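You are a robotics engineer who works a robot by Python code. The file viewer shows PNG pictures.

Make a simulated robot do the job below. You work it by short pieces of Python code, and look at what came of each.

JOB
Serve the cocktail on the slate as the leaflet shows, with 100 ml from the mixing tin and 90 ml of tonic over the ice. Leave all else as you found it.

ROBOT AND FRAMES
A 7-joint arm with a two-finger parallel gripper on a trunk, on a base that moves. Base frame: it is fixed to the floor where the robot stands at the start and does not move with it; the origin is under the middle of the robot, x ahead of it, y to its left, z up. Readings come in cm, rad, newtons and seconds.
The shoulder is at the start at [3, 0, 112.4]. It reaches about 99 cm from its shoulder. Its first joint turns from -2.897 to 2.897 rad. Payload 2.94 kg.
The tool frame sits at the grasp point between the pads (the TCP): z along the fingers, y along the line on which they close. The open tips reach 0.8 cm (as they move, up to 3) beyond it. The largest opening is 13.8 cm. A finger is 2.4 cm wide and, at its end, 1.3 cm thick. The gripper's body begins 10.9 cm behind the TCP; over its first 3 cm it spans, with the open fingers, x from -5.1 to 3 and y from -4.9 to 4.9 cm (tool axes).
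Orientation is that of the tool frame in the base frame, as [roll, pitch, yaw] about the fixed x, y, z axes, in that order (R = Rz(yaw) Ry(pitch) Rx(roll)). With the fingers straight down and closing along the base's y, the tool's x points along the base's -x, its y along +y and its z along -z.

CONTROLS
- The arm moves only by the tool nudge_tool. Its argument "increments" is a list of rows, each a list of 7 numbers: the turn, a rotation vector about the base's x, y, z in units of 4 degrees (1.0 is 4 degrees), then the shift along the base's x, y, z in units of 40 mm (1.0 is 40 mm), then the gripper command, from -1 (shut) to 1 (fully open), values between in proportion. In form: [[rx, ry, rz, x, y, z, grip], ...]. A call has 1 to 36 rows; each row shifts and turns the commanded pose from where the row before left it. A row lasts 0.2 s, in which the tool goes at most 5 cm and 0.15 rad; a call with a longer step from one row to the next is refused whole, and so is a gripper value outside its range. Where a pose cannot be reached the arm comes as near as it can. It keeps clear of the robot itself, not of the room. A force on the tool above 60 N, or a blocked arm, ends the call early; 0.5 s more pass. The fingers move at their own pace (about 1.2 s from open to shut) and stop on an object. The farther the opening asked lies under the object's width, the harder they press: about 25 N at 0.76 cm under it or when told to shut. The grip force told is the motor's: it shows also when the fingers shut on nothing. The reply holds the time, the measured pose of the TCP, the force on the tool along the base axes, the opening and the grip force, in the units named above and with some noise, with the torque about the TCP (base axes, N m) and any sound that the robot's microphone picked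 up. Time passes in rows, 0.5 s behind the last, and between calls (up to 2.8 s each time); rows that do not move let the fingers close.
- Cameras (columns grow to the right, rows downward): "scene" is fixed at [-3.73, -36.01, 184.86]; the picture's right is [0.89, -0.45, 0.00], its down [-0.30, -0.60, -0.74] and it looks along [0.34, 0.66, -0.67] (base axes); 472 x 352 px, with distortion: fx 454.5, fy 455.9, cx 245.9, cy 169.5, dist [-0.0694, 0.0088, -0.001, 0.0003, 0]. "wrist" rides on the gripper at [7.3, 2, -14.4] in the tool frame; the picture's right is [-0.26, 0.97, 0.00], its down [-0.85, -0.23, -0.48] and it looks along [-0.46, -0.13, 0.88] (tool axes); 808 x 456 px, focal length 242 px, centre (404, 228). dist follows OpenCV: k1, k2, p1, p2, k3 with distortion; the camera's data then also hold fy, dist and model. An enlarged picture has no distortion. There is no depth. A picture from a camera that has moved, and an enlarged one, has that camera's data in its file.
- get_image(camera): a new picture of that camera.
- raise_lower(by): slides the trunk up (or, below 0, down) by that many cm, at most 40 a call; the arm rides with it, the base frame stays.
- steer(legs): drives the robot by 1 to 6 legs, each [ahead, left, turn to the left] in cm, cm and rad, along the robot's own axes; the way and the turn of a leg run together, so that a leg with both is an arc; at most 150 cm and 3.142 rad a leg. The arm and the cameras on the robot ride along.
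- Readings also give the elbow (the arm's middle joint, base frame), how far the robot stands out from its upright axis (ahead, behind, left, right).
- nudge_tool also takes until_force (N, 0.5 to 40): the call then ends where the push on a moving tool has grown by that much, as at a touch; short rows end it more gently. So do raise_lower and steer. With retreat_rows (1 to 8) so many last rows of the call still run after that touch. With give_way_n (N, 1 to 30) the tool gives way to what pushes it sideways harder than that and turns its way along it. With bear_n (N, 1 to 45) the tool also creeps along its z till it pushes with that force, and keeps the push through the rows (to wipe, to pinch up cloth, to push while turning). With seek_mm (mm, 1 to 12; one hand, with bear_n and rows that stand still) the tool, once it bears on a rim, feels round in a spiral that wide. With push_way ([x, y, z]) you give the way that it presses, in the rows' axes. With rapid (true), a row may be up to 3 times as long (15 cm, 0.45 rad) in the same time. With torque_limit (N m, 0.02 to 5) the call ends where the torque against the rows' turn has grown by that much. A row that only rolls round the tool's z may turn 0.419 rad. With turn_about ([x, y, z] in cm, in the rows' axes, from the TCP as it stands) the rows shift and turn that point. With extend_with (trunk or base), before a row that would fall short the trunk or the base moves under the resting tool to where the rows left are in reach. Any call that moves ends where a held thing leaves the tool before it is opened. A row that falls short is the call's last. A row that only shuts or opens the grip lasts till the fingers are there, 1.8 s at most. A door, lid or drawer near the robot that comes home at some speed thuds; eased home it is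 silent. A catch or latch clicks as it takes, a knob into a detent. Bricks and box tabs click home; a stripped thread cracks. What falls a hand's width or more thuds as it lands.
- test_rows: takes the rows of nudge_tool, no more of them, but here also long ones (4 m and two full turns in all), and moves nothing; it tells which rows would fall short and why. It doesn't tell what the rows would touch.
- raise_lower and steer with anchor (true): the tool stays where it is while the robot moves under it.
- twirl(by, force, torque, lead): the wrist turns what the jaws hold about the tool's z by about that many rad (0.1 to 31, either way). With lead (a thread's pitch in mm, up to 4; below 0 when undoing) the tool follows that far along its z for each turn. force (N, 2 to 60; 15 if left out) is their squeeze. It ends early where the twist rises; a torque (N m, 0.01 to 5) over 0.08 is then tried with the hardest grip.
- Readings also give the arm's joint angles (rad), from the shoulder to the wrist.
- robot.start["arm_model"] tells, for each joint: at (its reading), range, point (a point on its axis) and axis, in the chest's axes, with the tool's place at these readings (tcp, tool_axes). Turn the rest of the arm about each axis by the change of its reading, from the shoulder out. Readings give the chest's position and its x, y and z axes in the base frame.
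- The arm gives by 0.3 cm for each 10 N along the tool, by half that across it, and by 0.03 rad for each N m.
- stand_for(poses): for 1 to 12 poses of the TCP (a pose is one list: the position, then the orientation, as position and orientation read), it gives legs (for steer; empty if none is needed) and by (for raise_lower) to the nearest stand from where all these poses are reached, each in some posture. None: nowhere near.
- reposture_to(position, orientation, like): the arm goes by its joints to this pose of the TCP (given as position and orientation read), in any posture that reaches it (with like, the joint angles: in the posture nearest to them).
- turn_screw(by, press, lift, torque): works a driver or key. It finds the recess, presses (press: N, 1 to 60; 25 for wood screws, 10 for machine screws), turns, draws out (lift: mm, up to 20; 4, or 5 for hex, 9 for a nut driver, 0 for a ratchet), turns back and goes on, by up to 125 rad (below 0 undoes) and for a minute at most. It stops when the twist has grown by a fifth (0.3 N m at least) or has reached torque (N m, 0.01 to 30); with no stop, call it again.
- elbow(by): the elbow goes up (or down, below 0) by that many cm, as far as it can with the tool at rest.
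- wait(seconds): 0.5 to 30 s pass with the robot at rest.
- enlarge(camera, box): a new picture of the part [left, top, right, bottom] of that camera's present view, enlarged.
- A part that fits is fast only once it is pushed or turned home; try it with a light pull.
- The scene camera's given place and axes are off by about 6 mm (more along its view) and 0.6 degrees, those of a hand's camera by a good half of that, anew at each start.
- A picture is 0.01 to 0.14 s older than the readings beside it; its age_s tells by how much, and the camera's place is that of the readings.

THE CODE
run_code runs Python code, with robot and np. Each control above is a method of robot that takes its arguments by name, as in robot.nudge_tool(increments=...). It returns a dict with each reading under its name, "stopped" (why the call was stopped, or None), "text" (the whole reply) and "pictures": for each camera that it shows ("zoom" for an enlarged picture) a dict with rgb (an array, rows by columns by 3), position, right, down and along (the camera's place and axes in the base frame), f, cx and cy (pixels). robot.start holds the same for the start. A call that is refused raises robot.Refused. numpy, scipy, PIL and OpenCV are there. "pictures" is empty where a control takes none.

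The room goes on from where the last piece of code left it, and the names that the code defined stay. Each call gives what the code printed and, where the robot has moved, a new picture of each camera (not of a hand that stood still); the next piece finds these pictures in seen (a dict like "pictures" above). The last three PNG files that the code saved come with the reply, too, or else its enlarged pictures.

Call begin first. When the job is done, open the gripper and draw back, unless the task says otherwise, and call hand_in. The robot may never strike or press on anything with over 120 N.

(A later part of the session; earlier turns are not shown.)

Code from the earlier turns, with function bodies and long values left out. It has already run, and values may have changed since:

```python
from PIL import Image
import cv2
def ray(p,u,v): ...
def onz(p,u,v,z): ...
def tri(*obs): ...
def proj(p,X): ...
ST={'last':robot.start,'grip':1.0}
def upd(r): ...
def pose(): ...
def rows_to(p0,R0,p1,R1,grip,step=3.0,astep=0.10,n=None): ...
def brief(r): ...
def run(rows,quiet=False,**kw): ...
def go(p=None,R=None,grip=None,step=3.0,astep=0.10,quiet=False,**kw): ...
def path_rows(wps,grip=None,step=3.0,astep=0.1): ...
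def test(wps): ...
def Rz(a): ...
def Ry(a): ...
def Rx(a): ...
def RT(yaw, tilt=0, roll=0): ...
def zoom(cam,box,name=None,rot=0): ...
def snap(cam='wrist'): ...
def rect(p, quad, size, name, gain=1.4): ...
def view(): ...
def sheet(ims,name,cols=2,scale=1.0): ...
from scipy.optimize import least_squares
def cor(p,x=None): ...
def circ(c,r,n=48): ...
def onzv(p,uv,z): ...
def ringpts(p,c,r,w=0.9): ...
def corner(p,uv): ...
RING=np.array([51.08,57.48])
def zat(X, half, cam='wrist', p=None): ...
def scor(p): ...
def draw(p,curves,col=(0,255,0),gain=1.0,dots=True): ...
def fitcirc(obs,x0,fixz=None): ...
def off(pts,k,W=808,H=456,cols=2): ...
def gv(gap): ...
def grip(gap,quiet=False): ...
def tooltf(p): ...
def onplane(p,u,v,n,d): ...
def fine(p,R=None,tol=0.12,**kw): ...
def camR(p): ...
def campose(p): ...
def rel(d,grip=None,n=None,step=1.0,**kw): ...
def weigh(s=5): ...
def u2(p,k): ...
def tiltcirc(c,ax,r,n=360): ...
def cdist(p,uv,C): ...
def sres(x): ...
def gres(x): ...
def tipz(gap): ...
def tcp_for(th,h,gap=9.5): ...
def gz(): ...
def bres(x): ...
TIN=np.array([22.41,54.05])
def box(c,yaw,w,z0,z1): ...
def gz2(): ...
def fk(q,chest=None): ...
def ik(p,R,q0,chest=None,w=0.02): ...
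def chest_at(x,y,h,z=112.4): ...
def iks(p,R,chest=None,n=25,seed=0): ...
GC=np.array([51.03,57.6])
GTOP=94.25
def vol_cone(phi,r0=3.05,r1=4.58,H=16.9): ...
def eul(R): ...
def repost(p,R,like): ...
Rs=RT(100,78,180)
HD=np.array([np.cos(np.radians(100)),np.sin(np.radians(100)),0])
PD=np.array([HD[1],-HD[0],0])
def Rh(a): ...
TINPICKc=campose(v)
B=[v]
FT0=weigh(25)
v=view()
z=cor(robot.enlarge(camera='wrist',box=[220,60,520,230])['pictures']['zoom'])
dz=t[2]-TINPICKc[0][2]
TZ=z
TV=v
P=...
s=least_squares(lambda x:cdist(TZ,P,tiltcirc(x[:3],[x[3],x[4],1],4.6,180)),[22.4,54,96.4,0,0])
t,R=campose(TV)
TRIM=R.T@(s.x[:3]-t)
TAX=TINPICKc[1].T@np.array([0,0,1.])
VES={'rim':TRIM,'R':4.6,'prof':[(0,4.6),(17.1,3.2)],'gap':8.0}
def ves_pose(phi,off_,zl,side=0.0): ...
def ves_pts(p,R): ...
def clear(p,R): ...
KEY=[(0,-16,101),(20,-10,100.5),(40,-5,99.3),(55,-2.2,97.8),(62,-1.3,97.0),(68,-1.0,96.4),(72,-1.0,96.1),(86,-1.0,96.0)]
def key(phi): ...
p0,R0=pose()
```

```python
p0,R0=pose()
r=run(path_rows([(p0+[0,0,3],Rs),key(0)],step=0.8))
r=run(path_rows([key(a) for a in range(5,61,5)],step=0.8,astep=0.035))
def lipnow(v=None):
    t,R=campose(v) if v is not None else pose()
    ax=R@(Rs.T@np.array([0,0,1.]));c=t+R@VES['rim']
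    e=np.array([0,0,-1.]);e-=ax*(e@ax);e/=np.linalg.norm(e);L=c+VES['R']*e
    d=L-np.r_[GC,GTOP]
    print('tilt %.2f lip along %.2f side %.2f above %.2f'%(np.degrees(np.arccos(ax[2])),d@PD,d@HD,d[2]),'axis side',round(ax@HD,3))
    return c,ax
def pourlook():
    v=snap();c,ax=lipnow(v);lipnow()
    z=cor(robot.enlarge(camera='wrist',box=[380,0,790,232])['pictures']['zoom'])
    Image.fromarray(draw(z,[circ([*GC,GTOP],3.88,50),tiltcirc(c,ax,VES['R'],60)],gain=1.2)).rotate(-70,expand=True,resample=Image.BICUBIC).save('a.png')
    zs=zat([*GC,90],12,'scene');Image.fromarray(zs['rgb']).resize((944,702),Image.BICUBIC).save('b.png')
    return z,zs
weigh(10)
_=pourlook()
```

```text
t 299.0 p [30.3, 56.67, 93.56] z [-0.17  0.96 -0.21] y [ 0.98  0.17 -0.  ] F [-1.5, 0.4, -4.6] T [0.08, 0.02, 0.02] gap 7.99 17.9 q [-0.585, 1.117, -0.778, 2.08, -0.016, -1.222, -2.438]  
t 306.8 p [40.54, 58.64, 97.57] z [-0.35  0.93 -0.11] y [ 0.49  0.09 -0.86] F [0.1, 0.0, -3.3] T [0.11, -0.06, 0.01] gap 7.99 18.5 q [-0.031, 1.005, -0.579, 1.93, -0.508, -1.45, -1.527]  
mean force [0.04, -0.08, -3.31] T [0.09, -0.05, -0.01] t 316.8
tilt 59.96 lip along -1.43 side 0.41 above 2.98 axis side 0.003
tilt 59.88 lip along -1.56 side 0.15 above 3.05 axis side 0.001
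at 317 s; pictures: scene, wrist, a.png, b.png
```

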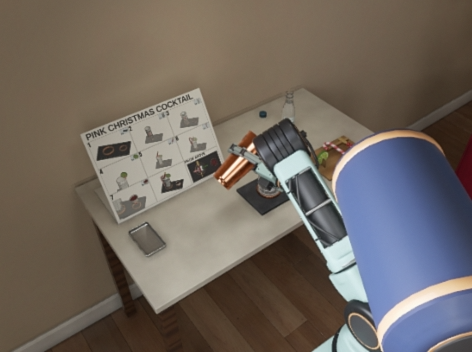

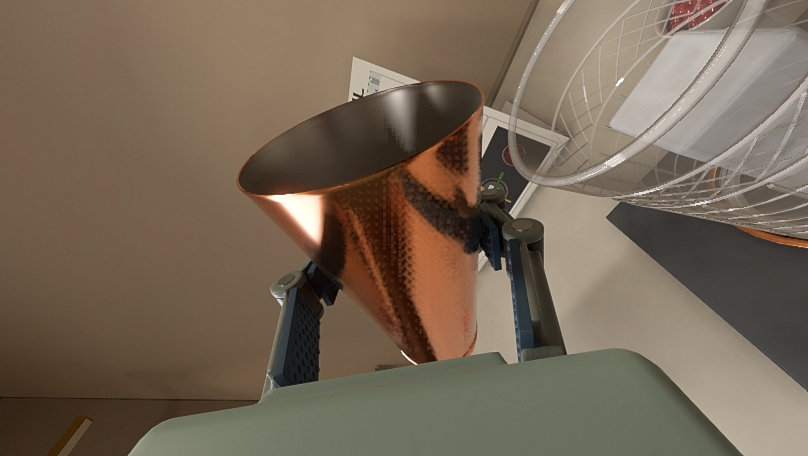

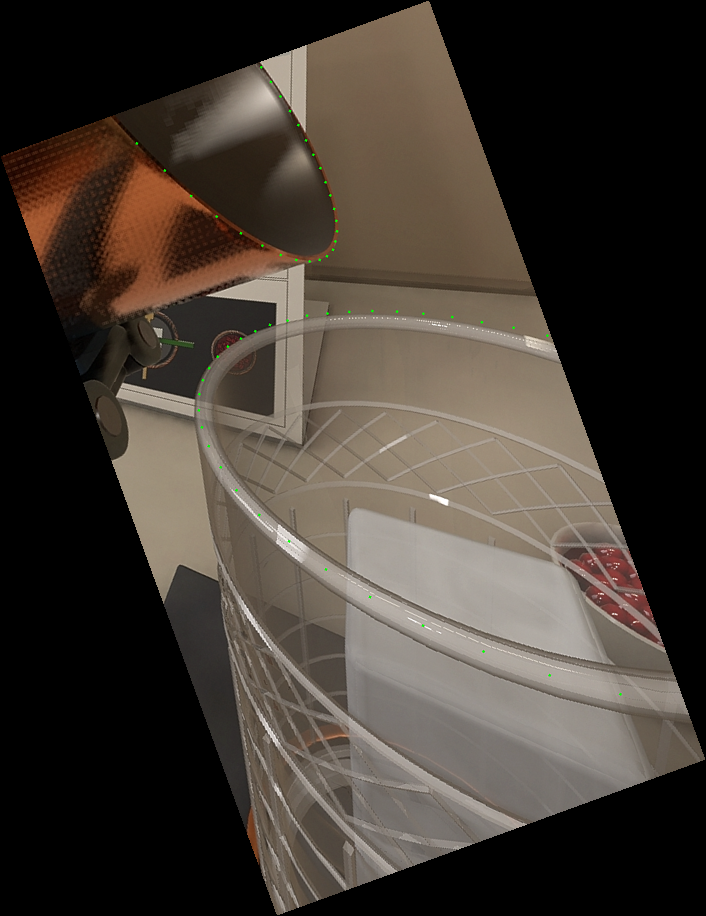

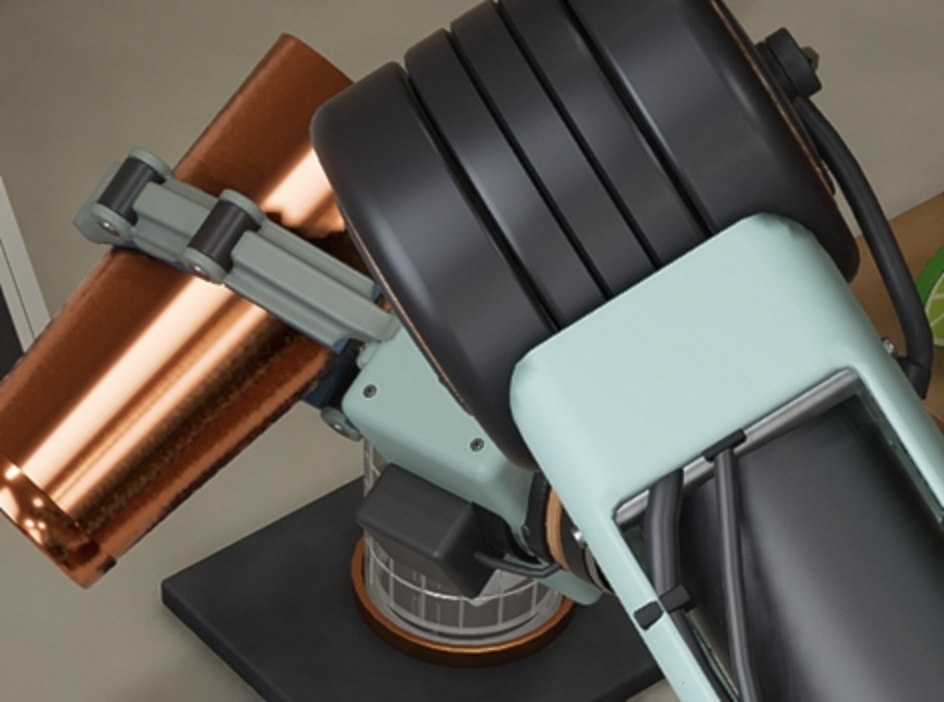

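```python
CMD={'phi':60.0}
def tilt_to(phi,rate=2.0,hold=0,quiet=True):
    # relative rows along the planned path (no re-anchoring on noisy readings)
    a0=CMD['phi'];n=max(1,int(np.ceil(abs(phi-a0)/(rate*0.2))))
    A=np.linspace(a0,phi,n+1);rows=[]
    for a,b in zip(A[:-1],A[1:]):
        p0,R0=key(a);p1,R1=key(b);rows+=rows_to(p0,R0,p1,R1,ST['grip'],n=1)
    rows+=[[0,0,0,0,0,0,ST['grip']]]*hold
    r=run(rows,quiet=quiet);CMD['phi']=phi
    if 'short' in r['text']:print(r['text'])
    return r
rel(-0.2*HD,n=1,quiet=True)
tilt_to(68,5)
FT1=weigh(30);lipnow()
fr=[]
def fz():
    z=robot.enlarge(camera='wrist',box=[400,0,808,230])['pictures']['zoom']
    return np.ascontiguousarray(np.rot90(np.clip(z['rgb']*1.25,0,255).astype(np.uint8),-1))
fr.append(fz())
for a in (71,73,74.5):
    tilt_to(a,3);fr.append(fz());lipnow();weigh(2)
sheet(fr,'a.png',cols=4,scale=0.9)
```

```text
mean force [-0.05, -0.02, -3.29] T [0.13, -0.06, 0.01] t 349.4
tilt 67.86 lip along -0.91 side -0.04 above 2.31 axis side 0.004
tilt 71.03 lip along -0.94 side -0.18 above 1.99 axis side 0.001
mean force [0.07, 0.06, -3.43] T [0.14, -0.08, 0.01] t 353.1
tilt 72.79 lip along -0.98 side -0.18 above 1.88 axis side -0.0
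mean force [-0.05, 0.06, -3.3] T [0.08, -0.08, -0.01] t 356.6
tilt 74.15 lip along -1.01 side -0.12 above 1.85 axis side 0.001
mean force [0.2, 0.05, -3.33] T [0.07, -0.06, 0.01] t 359.8
at 360 s; pictures: scene, wrist, a.png
```

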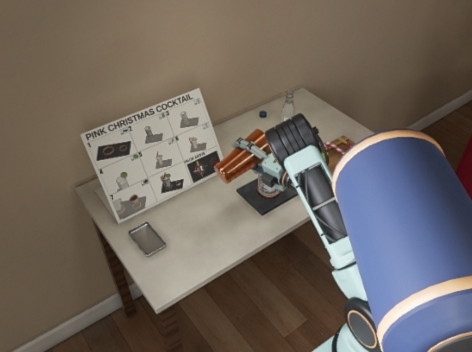

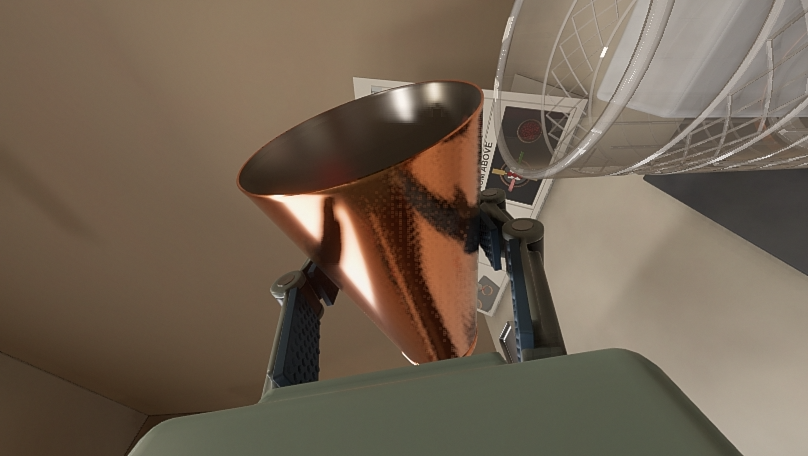

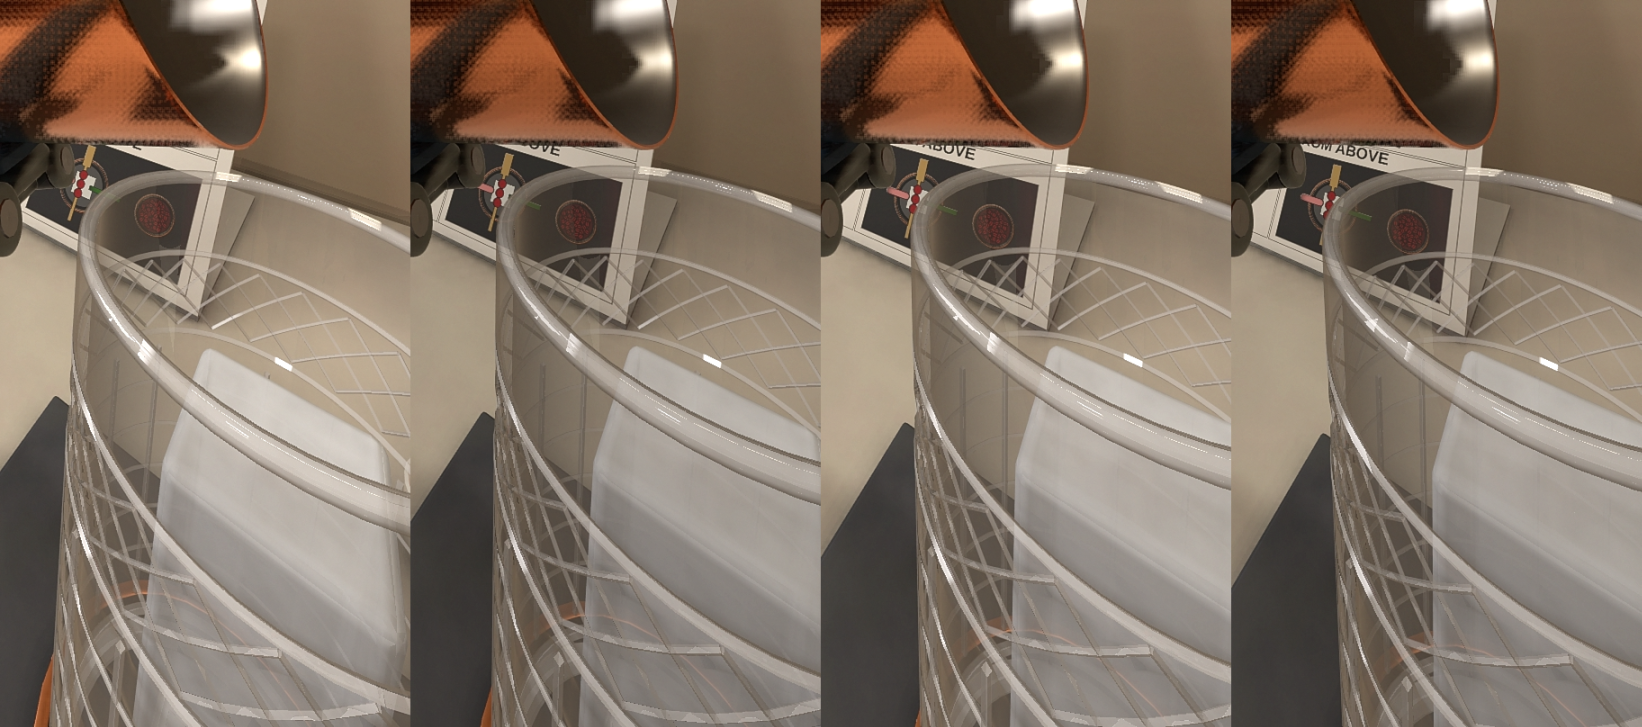

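```python
fr=[]
for a in (76,77.5):
    tilt_to(a,3);fr.append(fz());lipnow();f=weigh(3);fr.append(fz())
    if f[2]>-3.0:break
sheet(fr,'a.png',cols=4,scale=0.9)
```

```text
tilt 76.01 lip along -0.98 side -0.09 above 1.88 axis side -0.0
mean force [0.09, -0.25, -3.24] T [0.1, -0.05, 0.0] t 363.9
tilt 77.54 lip along -0.97 side -0.28 above 1.86 axis side 0.001
mean force [0.3, 0.07, -3.01] T [0.09, -0.01, 0.0] t 368.6
at 369 s; pictures: scene, wrist, a.png
```

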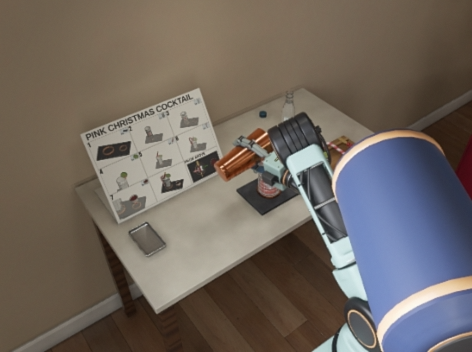

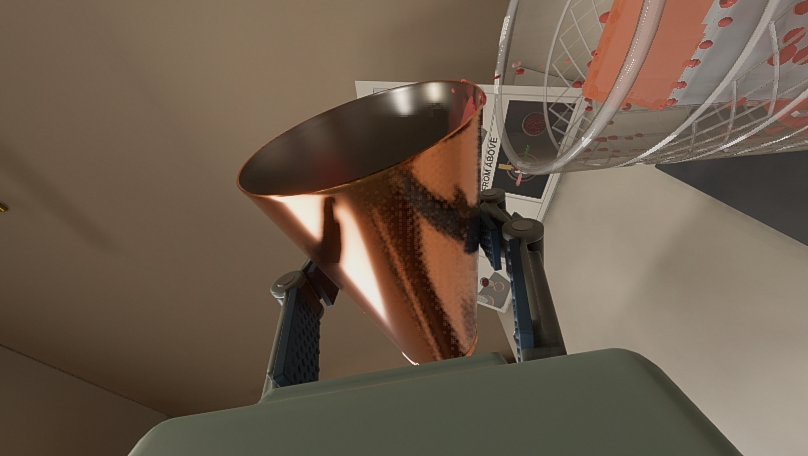

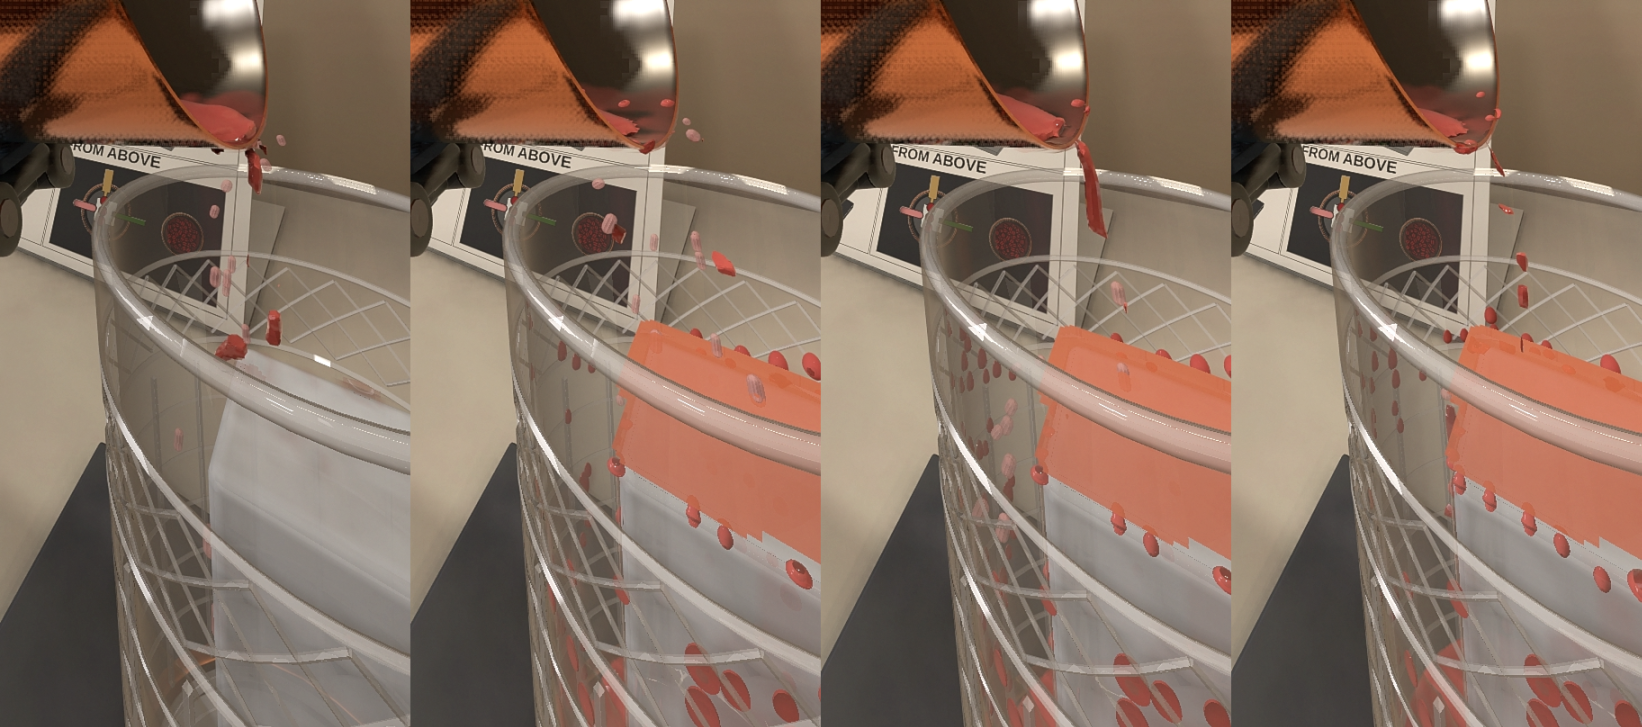

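```python
fr=[]
tilt_to(79,2);fr.append(fz());tilt_to(80.3,2);fr.append(fz());lipnow();weigh(3);fr.append(fz());f=weigh(8);fr.append(fz())
sheet(fr,'a.png',cols=4,scale=0.9)
Image.fromarray(zat([*GC,84],10,'scene')['rgb']).resize((944,702),Image.BICUBIC).save('b.png')
```

```text
tilt 80.13 lip along -1.03 side -0.17 above 1.99 axis side 0.001
mean force [-0.08, 0.17, -2.72] T [0.1, -0.04, -0.02] t 377.1
mean force [-0.01, 0.02, -2.48] T [0.09, -0.06, -0.02] t 385.6
at 387 s; pictures: scene, wrist, a.png, b.png
```

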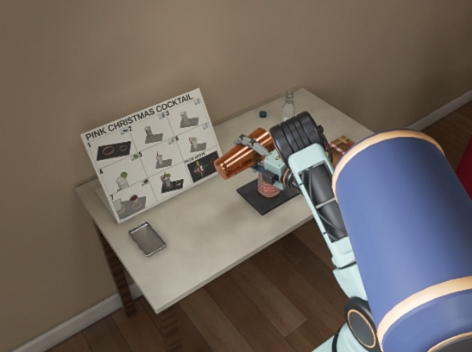

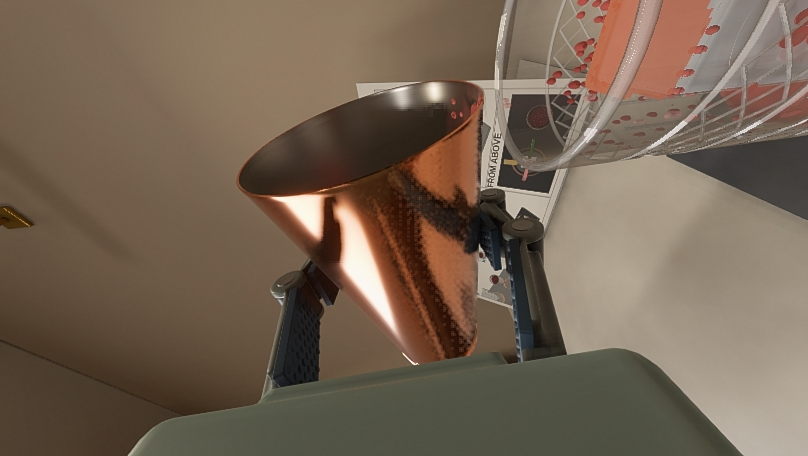

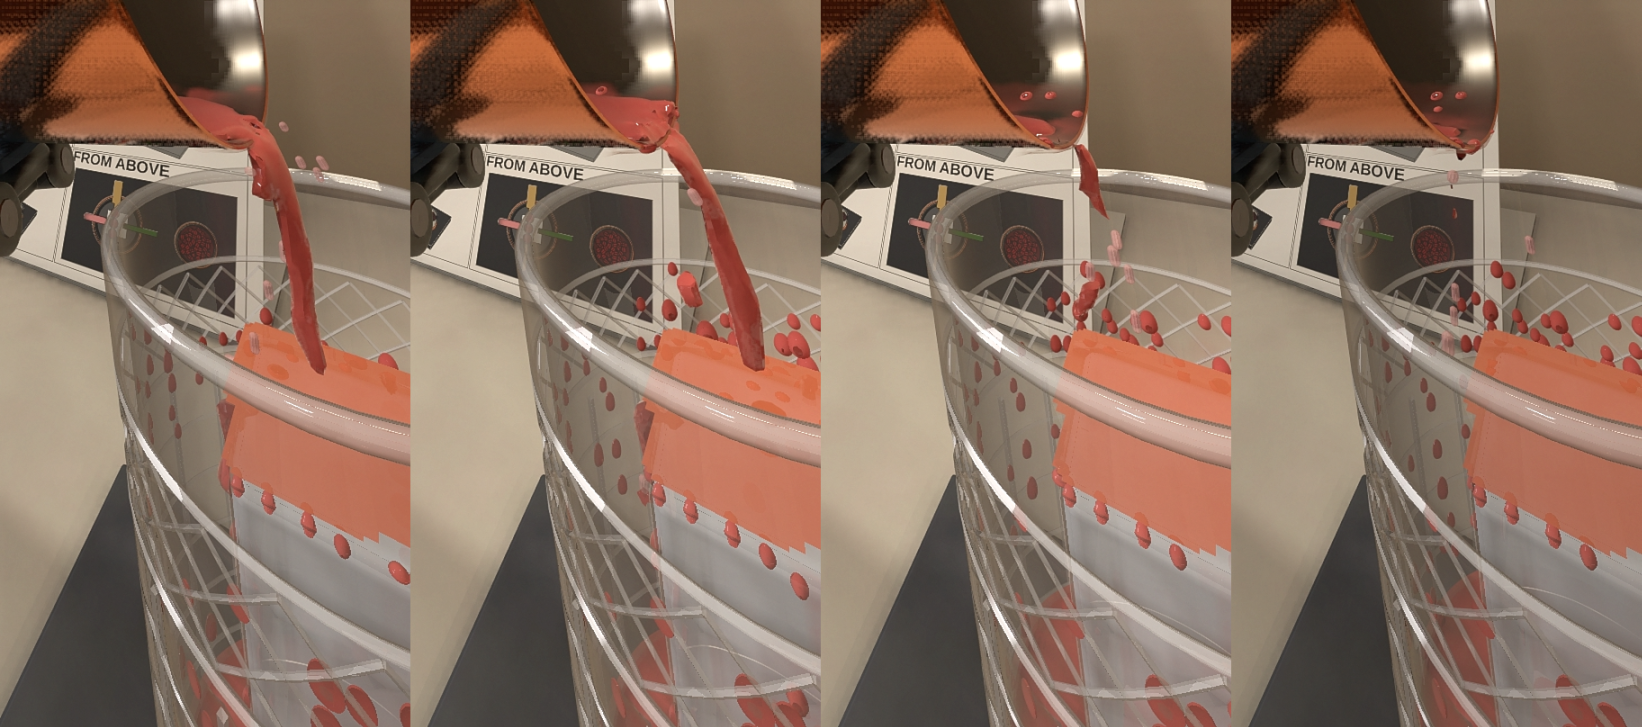

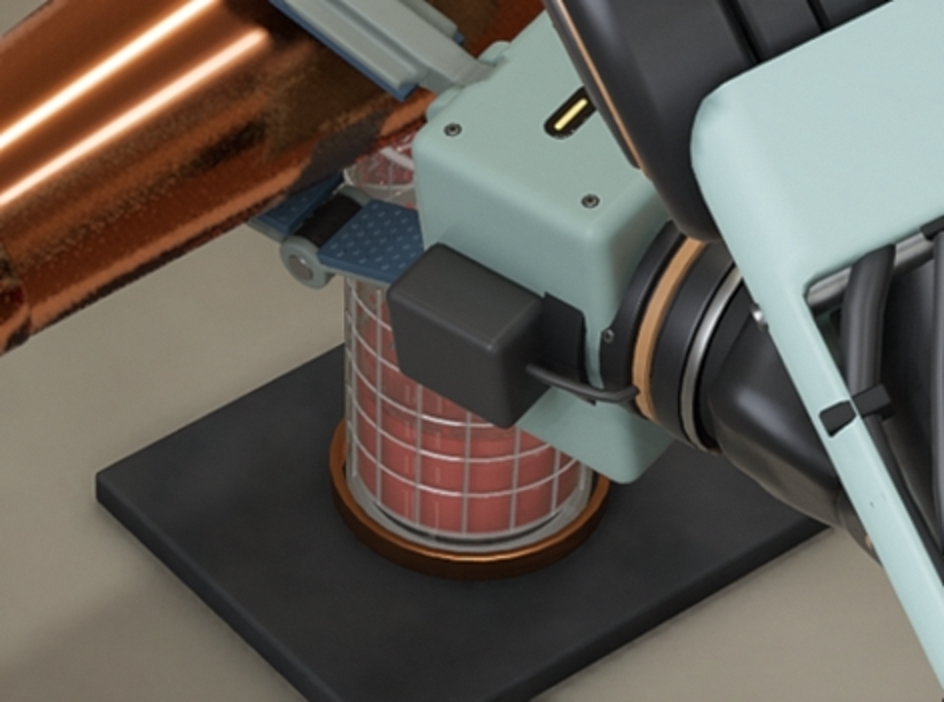

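```python
tilt_to(72,6);lipnow()
f1=weigh(30);f2=weigh(30)
print('poured g',(f1[2]+f2[2])/2/0.00981-FT1[2]/0.00981)
zs=zat([*GC,84],6,'scene')
Image.fromarray(draw(zs,[circ([*GC,h],3.15+0.028*(h-80.4),40) for h in (80.4,84.0)])).resize((944,702),Image.BICUBIC).save('b.png')
```

```text
tilt 72.12 lip along -1.00 side -0.35 above 1.97 axis side -0.0
mean force [-0.04, 0.0, -2.49] T [0.05, -0.01, -0.01] t 422.3
mean force [-0.03, -0.01, -2.5] T [0.07, -0.03, 0.0] t 452.3
poured g 81.03975535168198
at 452 s; pictures: scene, wrist, b.png
```

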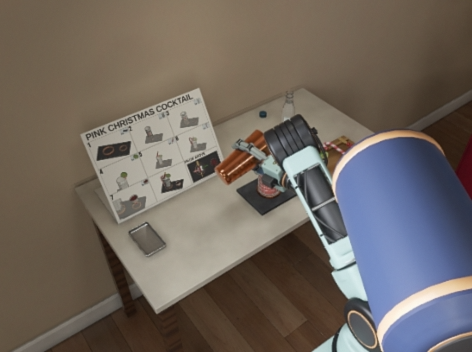

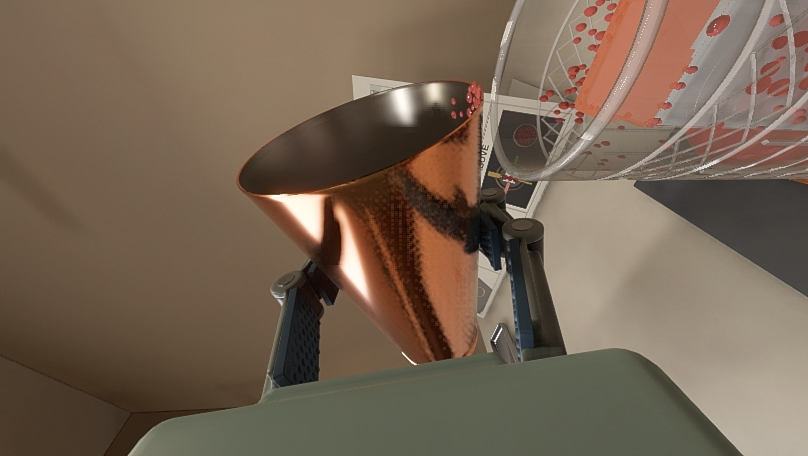

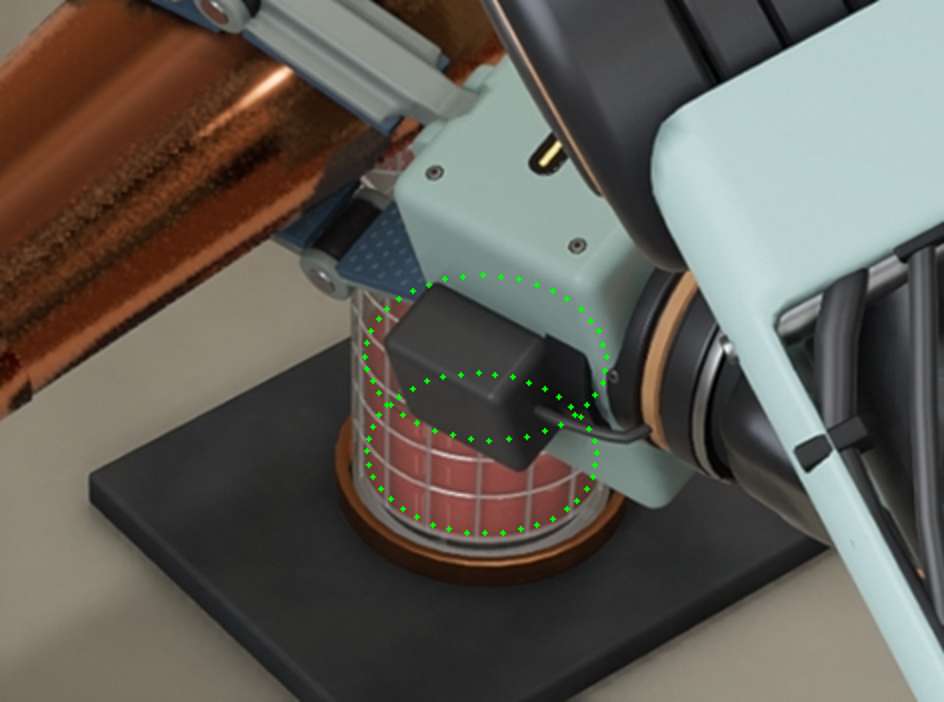

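```python
tilt_to(78,3);tilt_to(81.5,1.5);lipnow();fr=[fz()]
weigh(4);fr.append(fz());weigh(6);fr.append(fz())
tilt_to(72,6);fr.append(fz())
f1=weigh(30);print('poured g',(f1[2]-FT1[2])/0.00981)
sheet(fr,'a.png',cols=4,scale=0.9)
```

```text
tilt 81.20 lip along -0.84 side -0.20 above 1.95 axis side 0.001
mean force [-0.03, -0.08, -2.48] T [0.08, 0.0, 0.05] t 461.8
mean force [0.05, 0.08, -2.45] T [0.07, -0.01, -0.04] t 468.2
mean force [-0.03, -0.08, -2.51] T [0.07, -0.03, -0.02] t 500.5
poured g 79.5107033639144
at 501 s; pictures: scene, wrist, a.png
```

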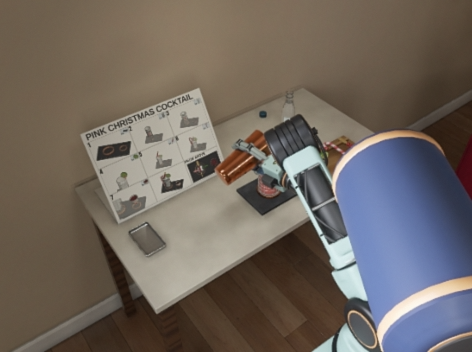

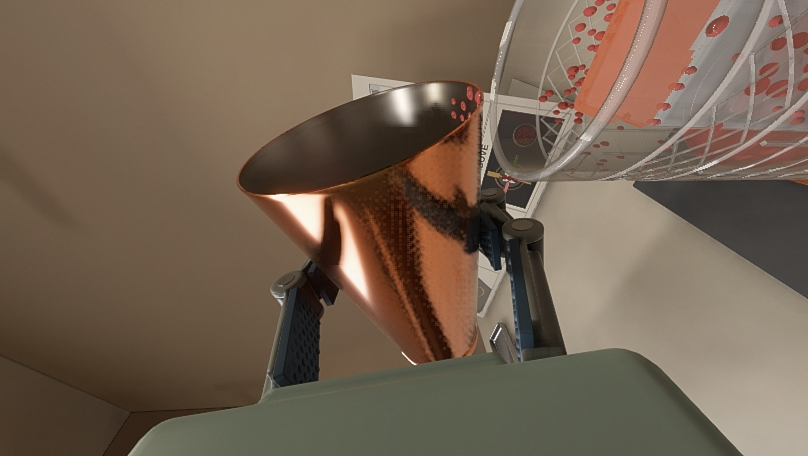

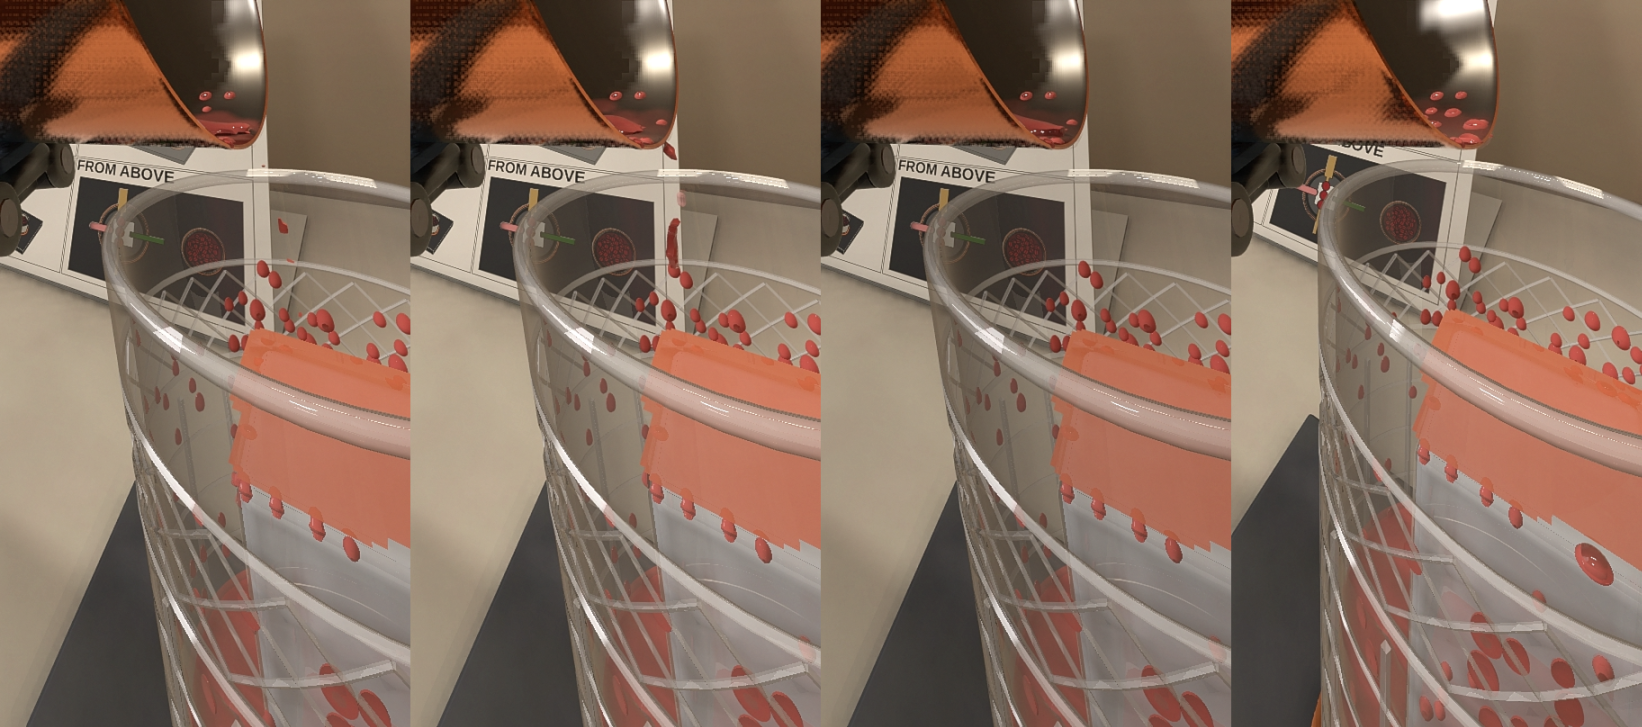

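```python
tilt_to(0,12,quiet=False)
f1=weigh(30);f2=weigh(30);print('poured g',((f1[2]+f2[2])/2-FT0[2])/0.00981)
def lev(hs=(80.4,84.0),name='b.png',half=5.5,zc=84):
    zs=zat([*GC,zc],half,'scene');im=cv2.resize(zs['rgb'],None,fx=3,fy=3,interpolation=cv2.INTER_CUBIC)
    q=dict(zs);q['rgb']=im;q['f']=zs['f']*3;q['cx']=(zs['cx']+0.5)*3-0.5;q['cy']=(zs['cy']+0.5)*3-0.5
    Image.fromarray(draw(q,[circ([*GC,h],3.15+0.028*(h-80.4),60) for h in hs]+[circ([*RING,80.1],3.89,30)],gain=1.2)).save(name);return q
L1=lev()
```

```text
t 507.0 p [30.37, 56.36, 93.85] z [-0.17  0.96 -0.21] y [ 0.98  0.17 -0.01] F [0.0, 0.6, -2.7] T [0.11, 0.0, -0.03] gap 7.99 18.2 q [-0.578, 1.103, -0.775, 2.091, -0.033, -1.227, -2.44]  
mean force [-0.01, 0.01, -2.48] T [0.08, 0.01, -0.01] t 537.0
mean force [-0.04, -0.01, -2.49] T [0.07, 0.04, -0.01] t 567.0
poured g 93.27217125382259
at 567 s; pictures: scene, wrist, b.png
```

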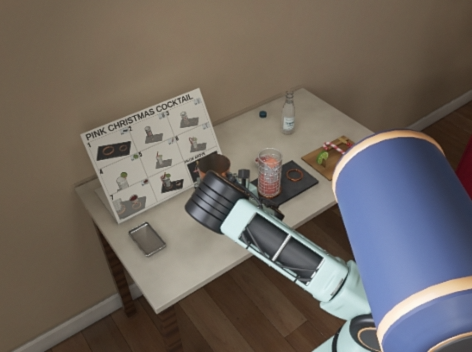

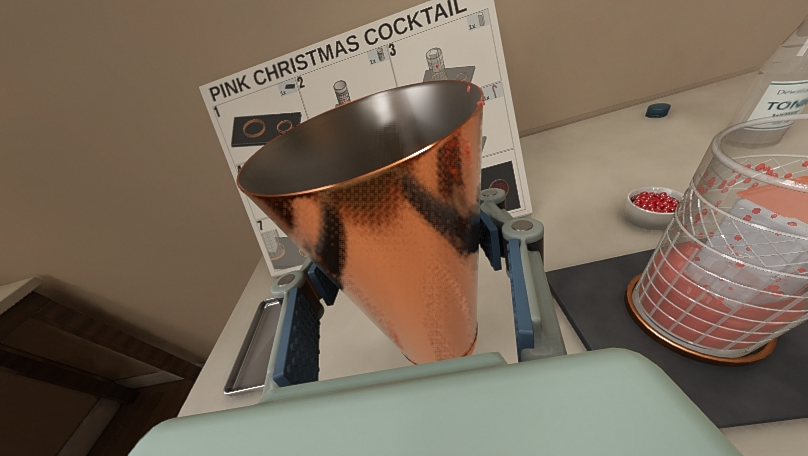

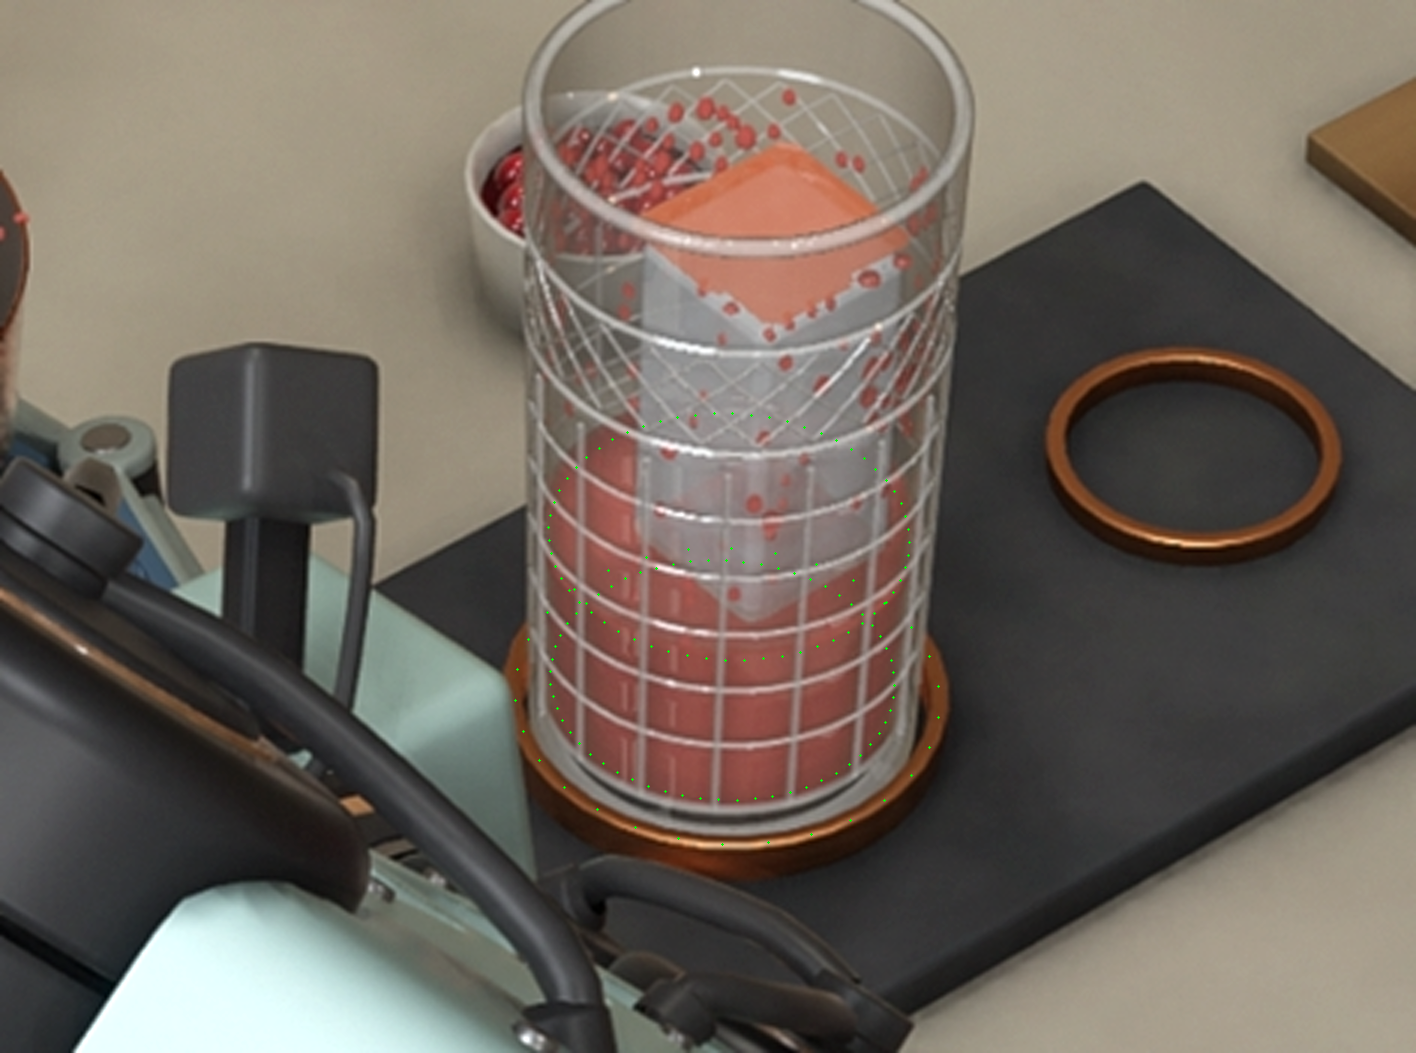

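```python
def big(z,k=2):
    q=dict(z);q['rgb']=cv2.resize(z['rgb'],None,fx=k,fy=k,interpolation=cv2.INTER_CUBIC);q['f']=z['f']*k;q['cx']=(z['cx']+0.5)*k-0.5;q['cy']=(z['cy']+0.5)*k-0.5;return q
z=big(cor(robot.enlarge(camera='wrist',box=[610,220,808,372])['pictures']['zoom']))
Image.fromarray(draw(z,[circ([*GC,h],3.15+0.028*(h-80.4),60) for h in (80.4,84.1)]+[circ([*RING,80.1],3.89,40)],gain=1.2)).save('a.png')
```

```text
at 567 s; pictures: a.png
```

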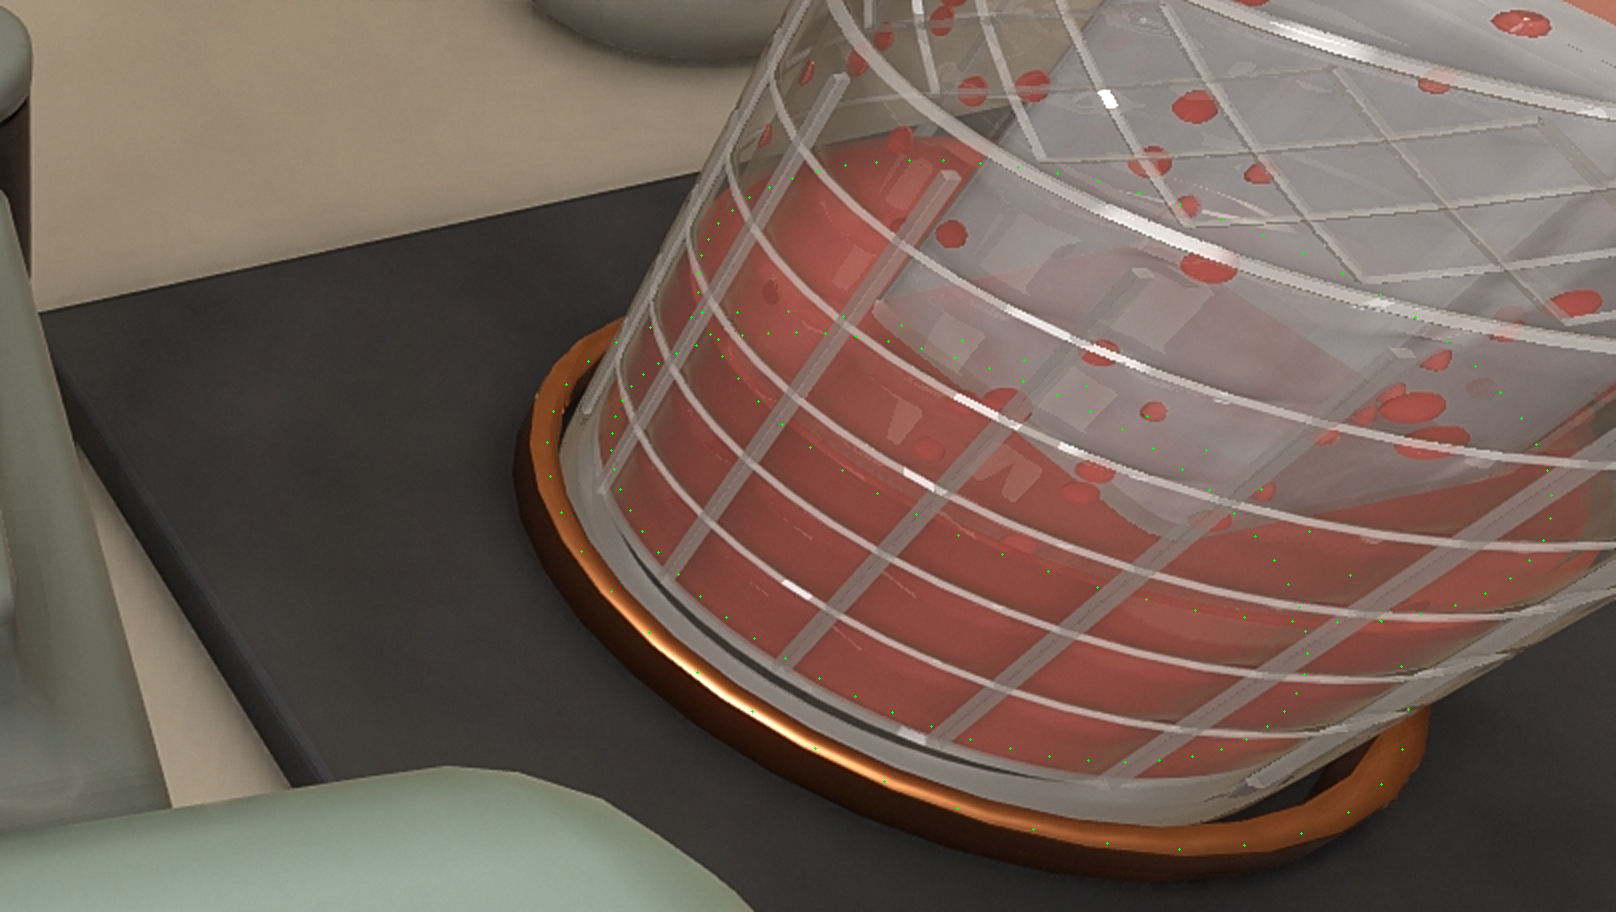

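```python
tilt_to(65,12);tilt_to(78,5);lipnow();tilt_to(82.9,1.5);lipnow();fr=[fz()]
weigh(3);fr.append(fz());weigh(5);fr.append(fz())
tilt_to(72,5);fr.append(fz());weigh(2)
tilt_to(0,12,quiet=False)
f1=weigh(30);f2=weigh(30);print('poured g',((f1[2]+f2[2])/2+3.337)/0.00981)
sheet(fr,'a.png',cols=4,scale=0.7)
z=big(cor(robot.enlarge(camera='wrist',box=[610,220,808,372])['pictures']['zoom']))
Image.fromarray(draw(z,[circ([*GC,h],3.23+0.025*(h-80.4),90) for h in (80.4,84.9)]+[circ([*RING,80.1],3.89,40)],gain=1.2)).save('c.png')
L2=lev((80.4,84.9))
```

```text
tilt 78.09 lip along -1.14 side -0.31 above 1.91 axis side -0.005
tilt 82.71 lip along -0.81 side -0.36 above 1.89 axis side -0.009
mean force [0.16, 0.05, -2.39] T [0.06, -0.03, -0.03] t 583.0
mean force [-0.05, 0.02, -2.34] T [0.03, -0.05, -0.02] t 588.3
mean force [0.03, 0.05, -2.12] T [0.07, -0.01, 0.03] t 592.9
t 599.3 p [30.44, 56.25, 93.76] z [-0.17  0.96 -0.21] y [0.98 0.18 0.  ] F [0.1, -0.6, -2.6] T [0.07, 0.04, 0.03] gap 7.99 17.5 q [-0.576, 1.107, -0.773, 2.093, -0.028, -1.236, -2.449]  
mean force [-0.04, -0.03, -2.24] T [0.07, 0.07, -0.02] t 629.3
mean force [0.0, -0.02, -2.19] T [0.09, 0.04, -0.02] t 659.3
poured g 114.37308868501533
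at 659 s; pictures: scene, wrist, a.png, c.png, b.png
```

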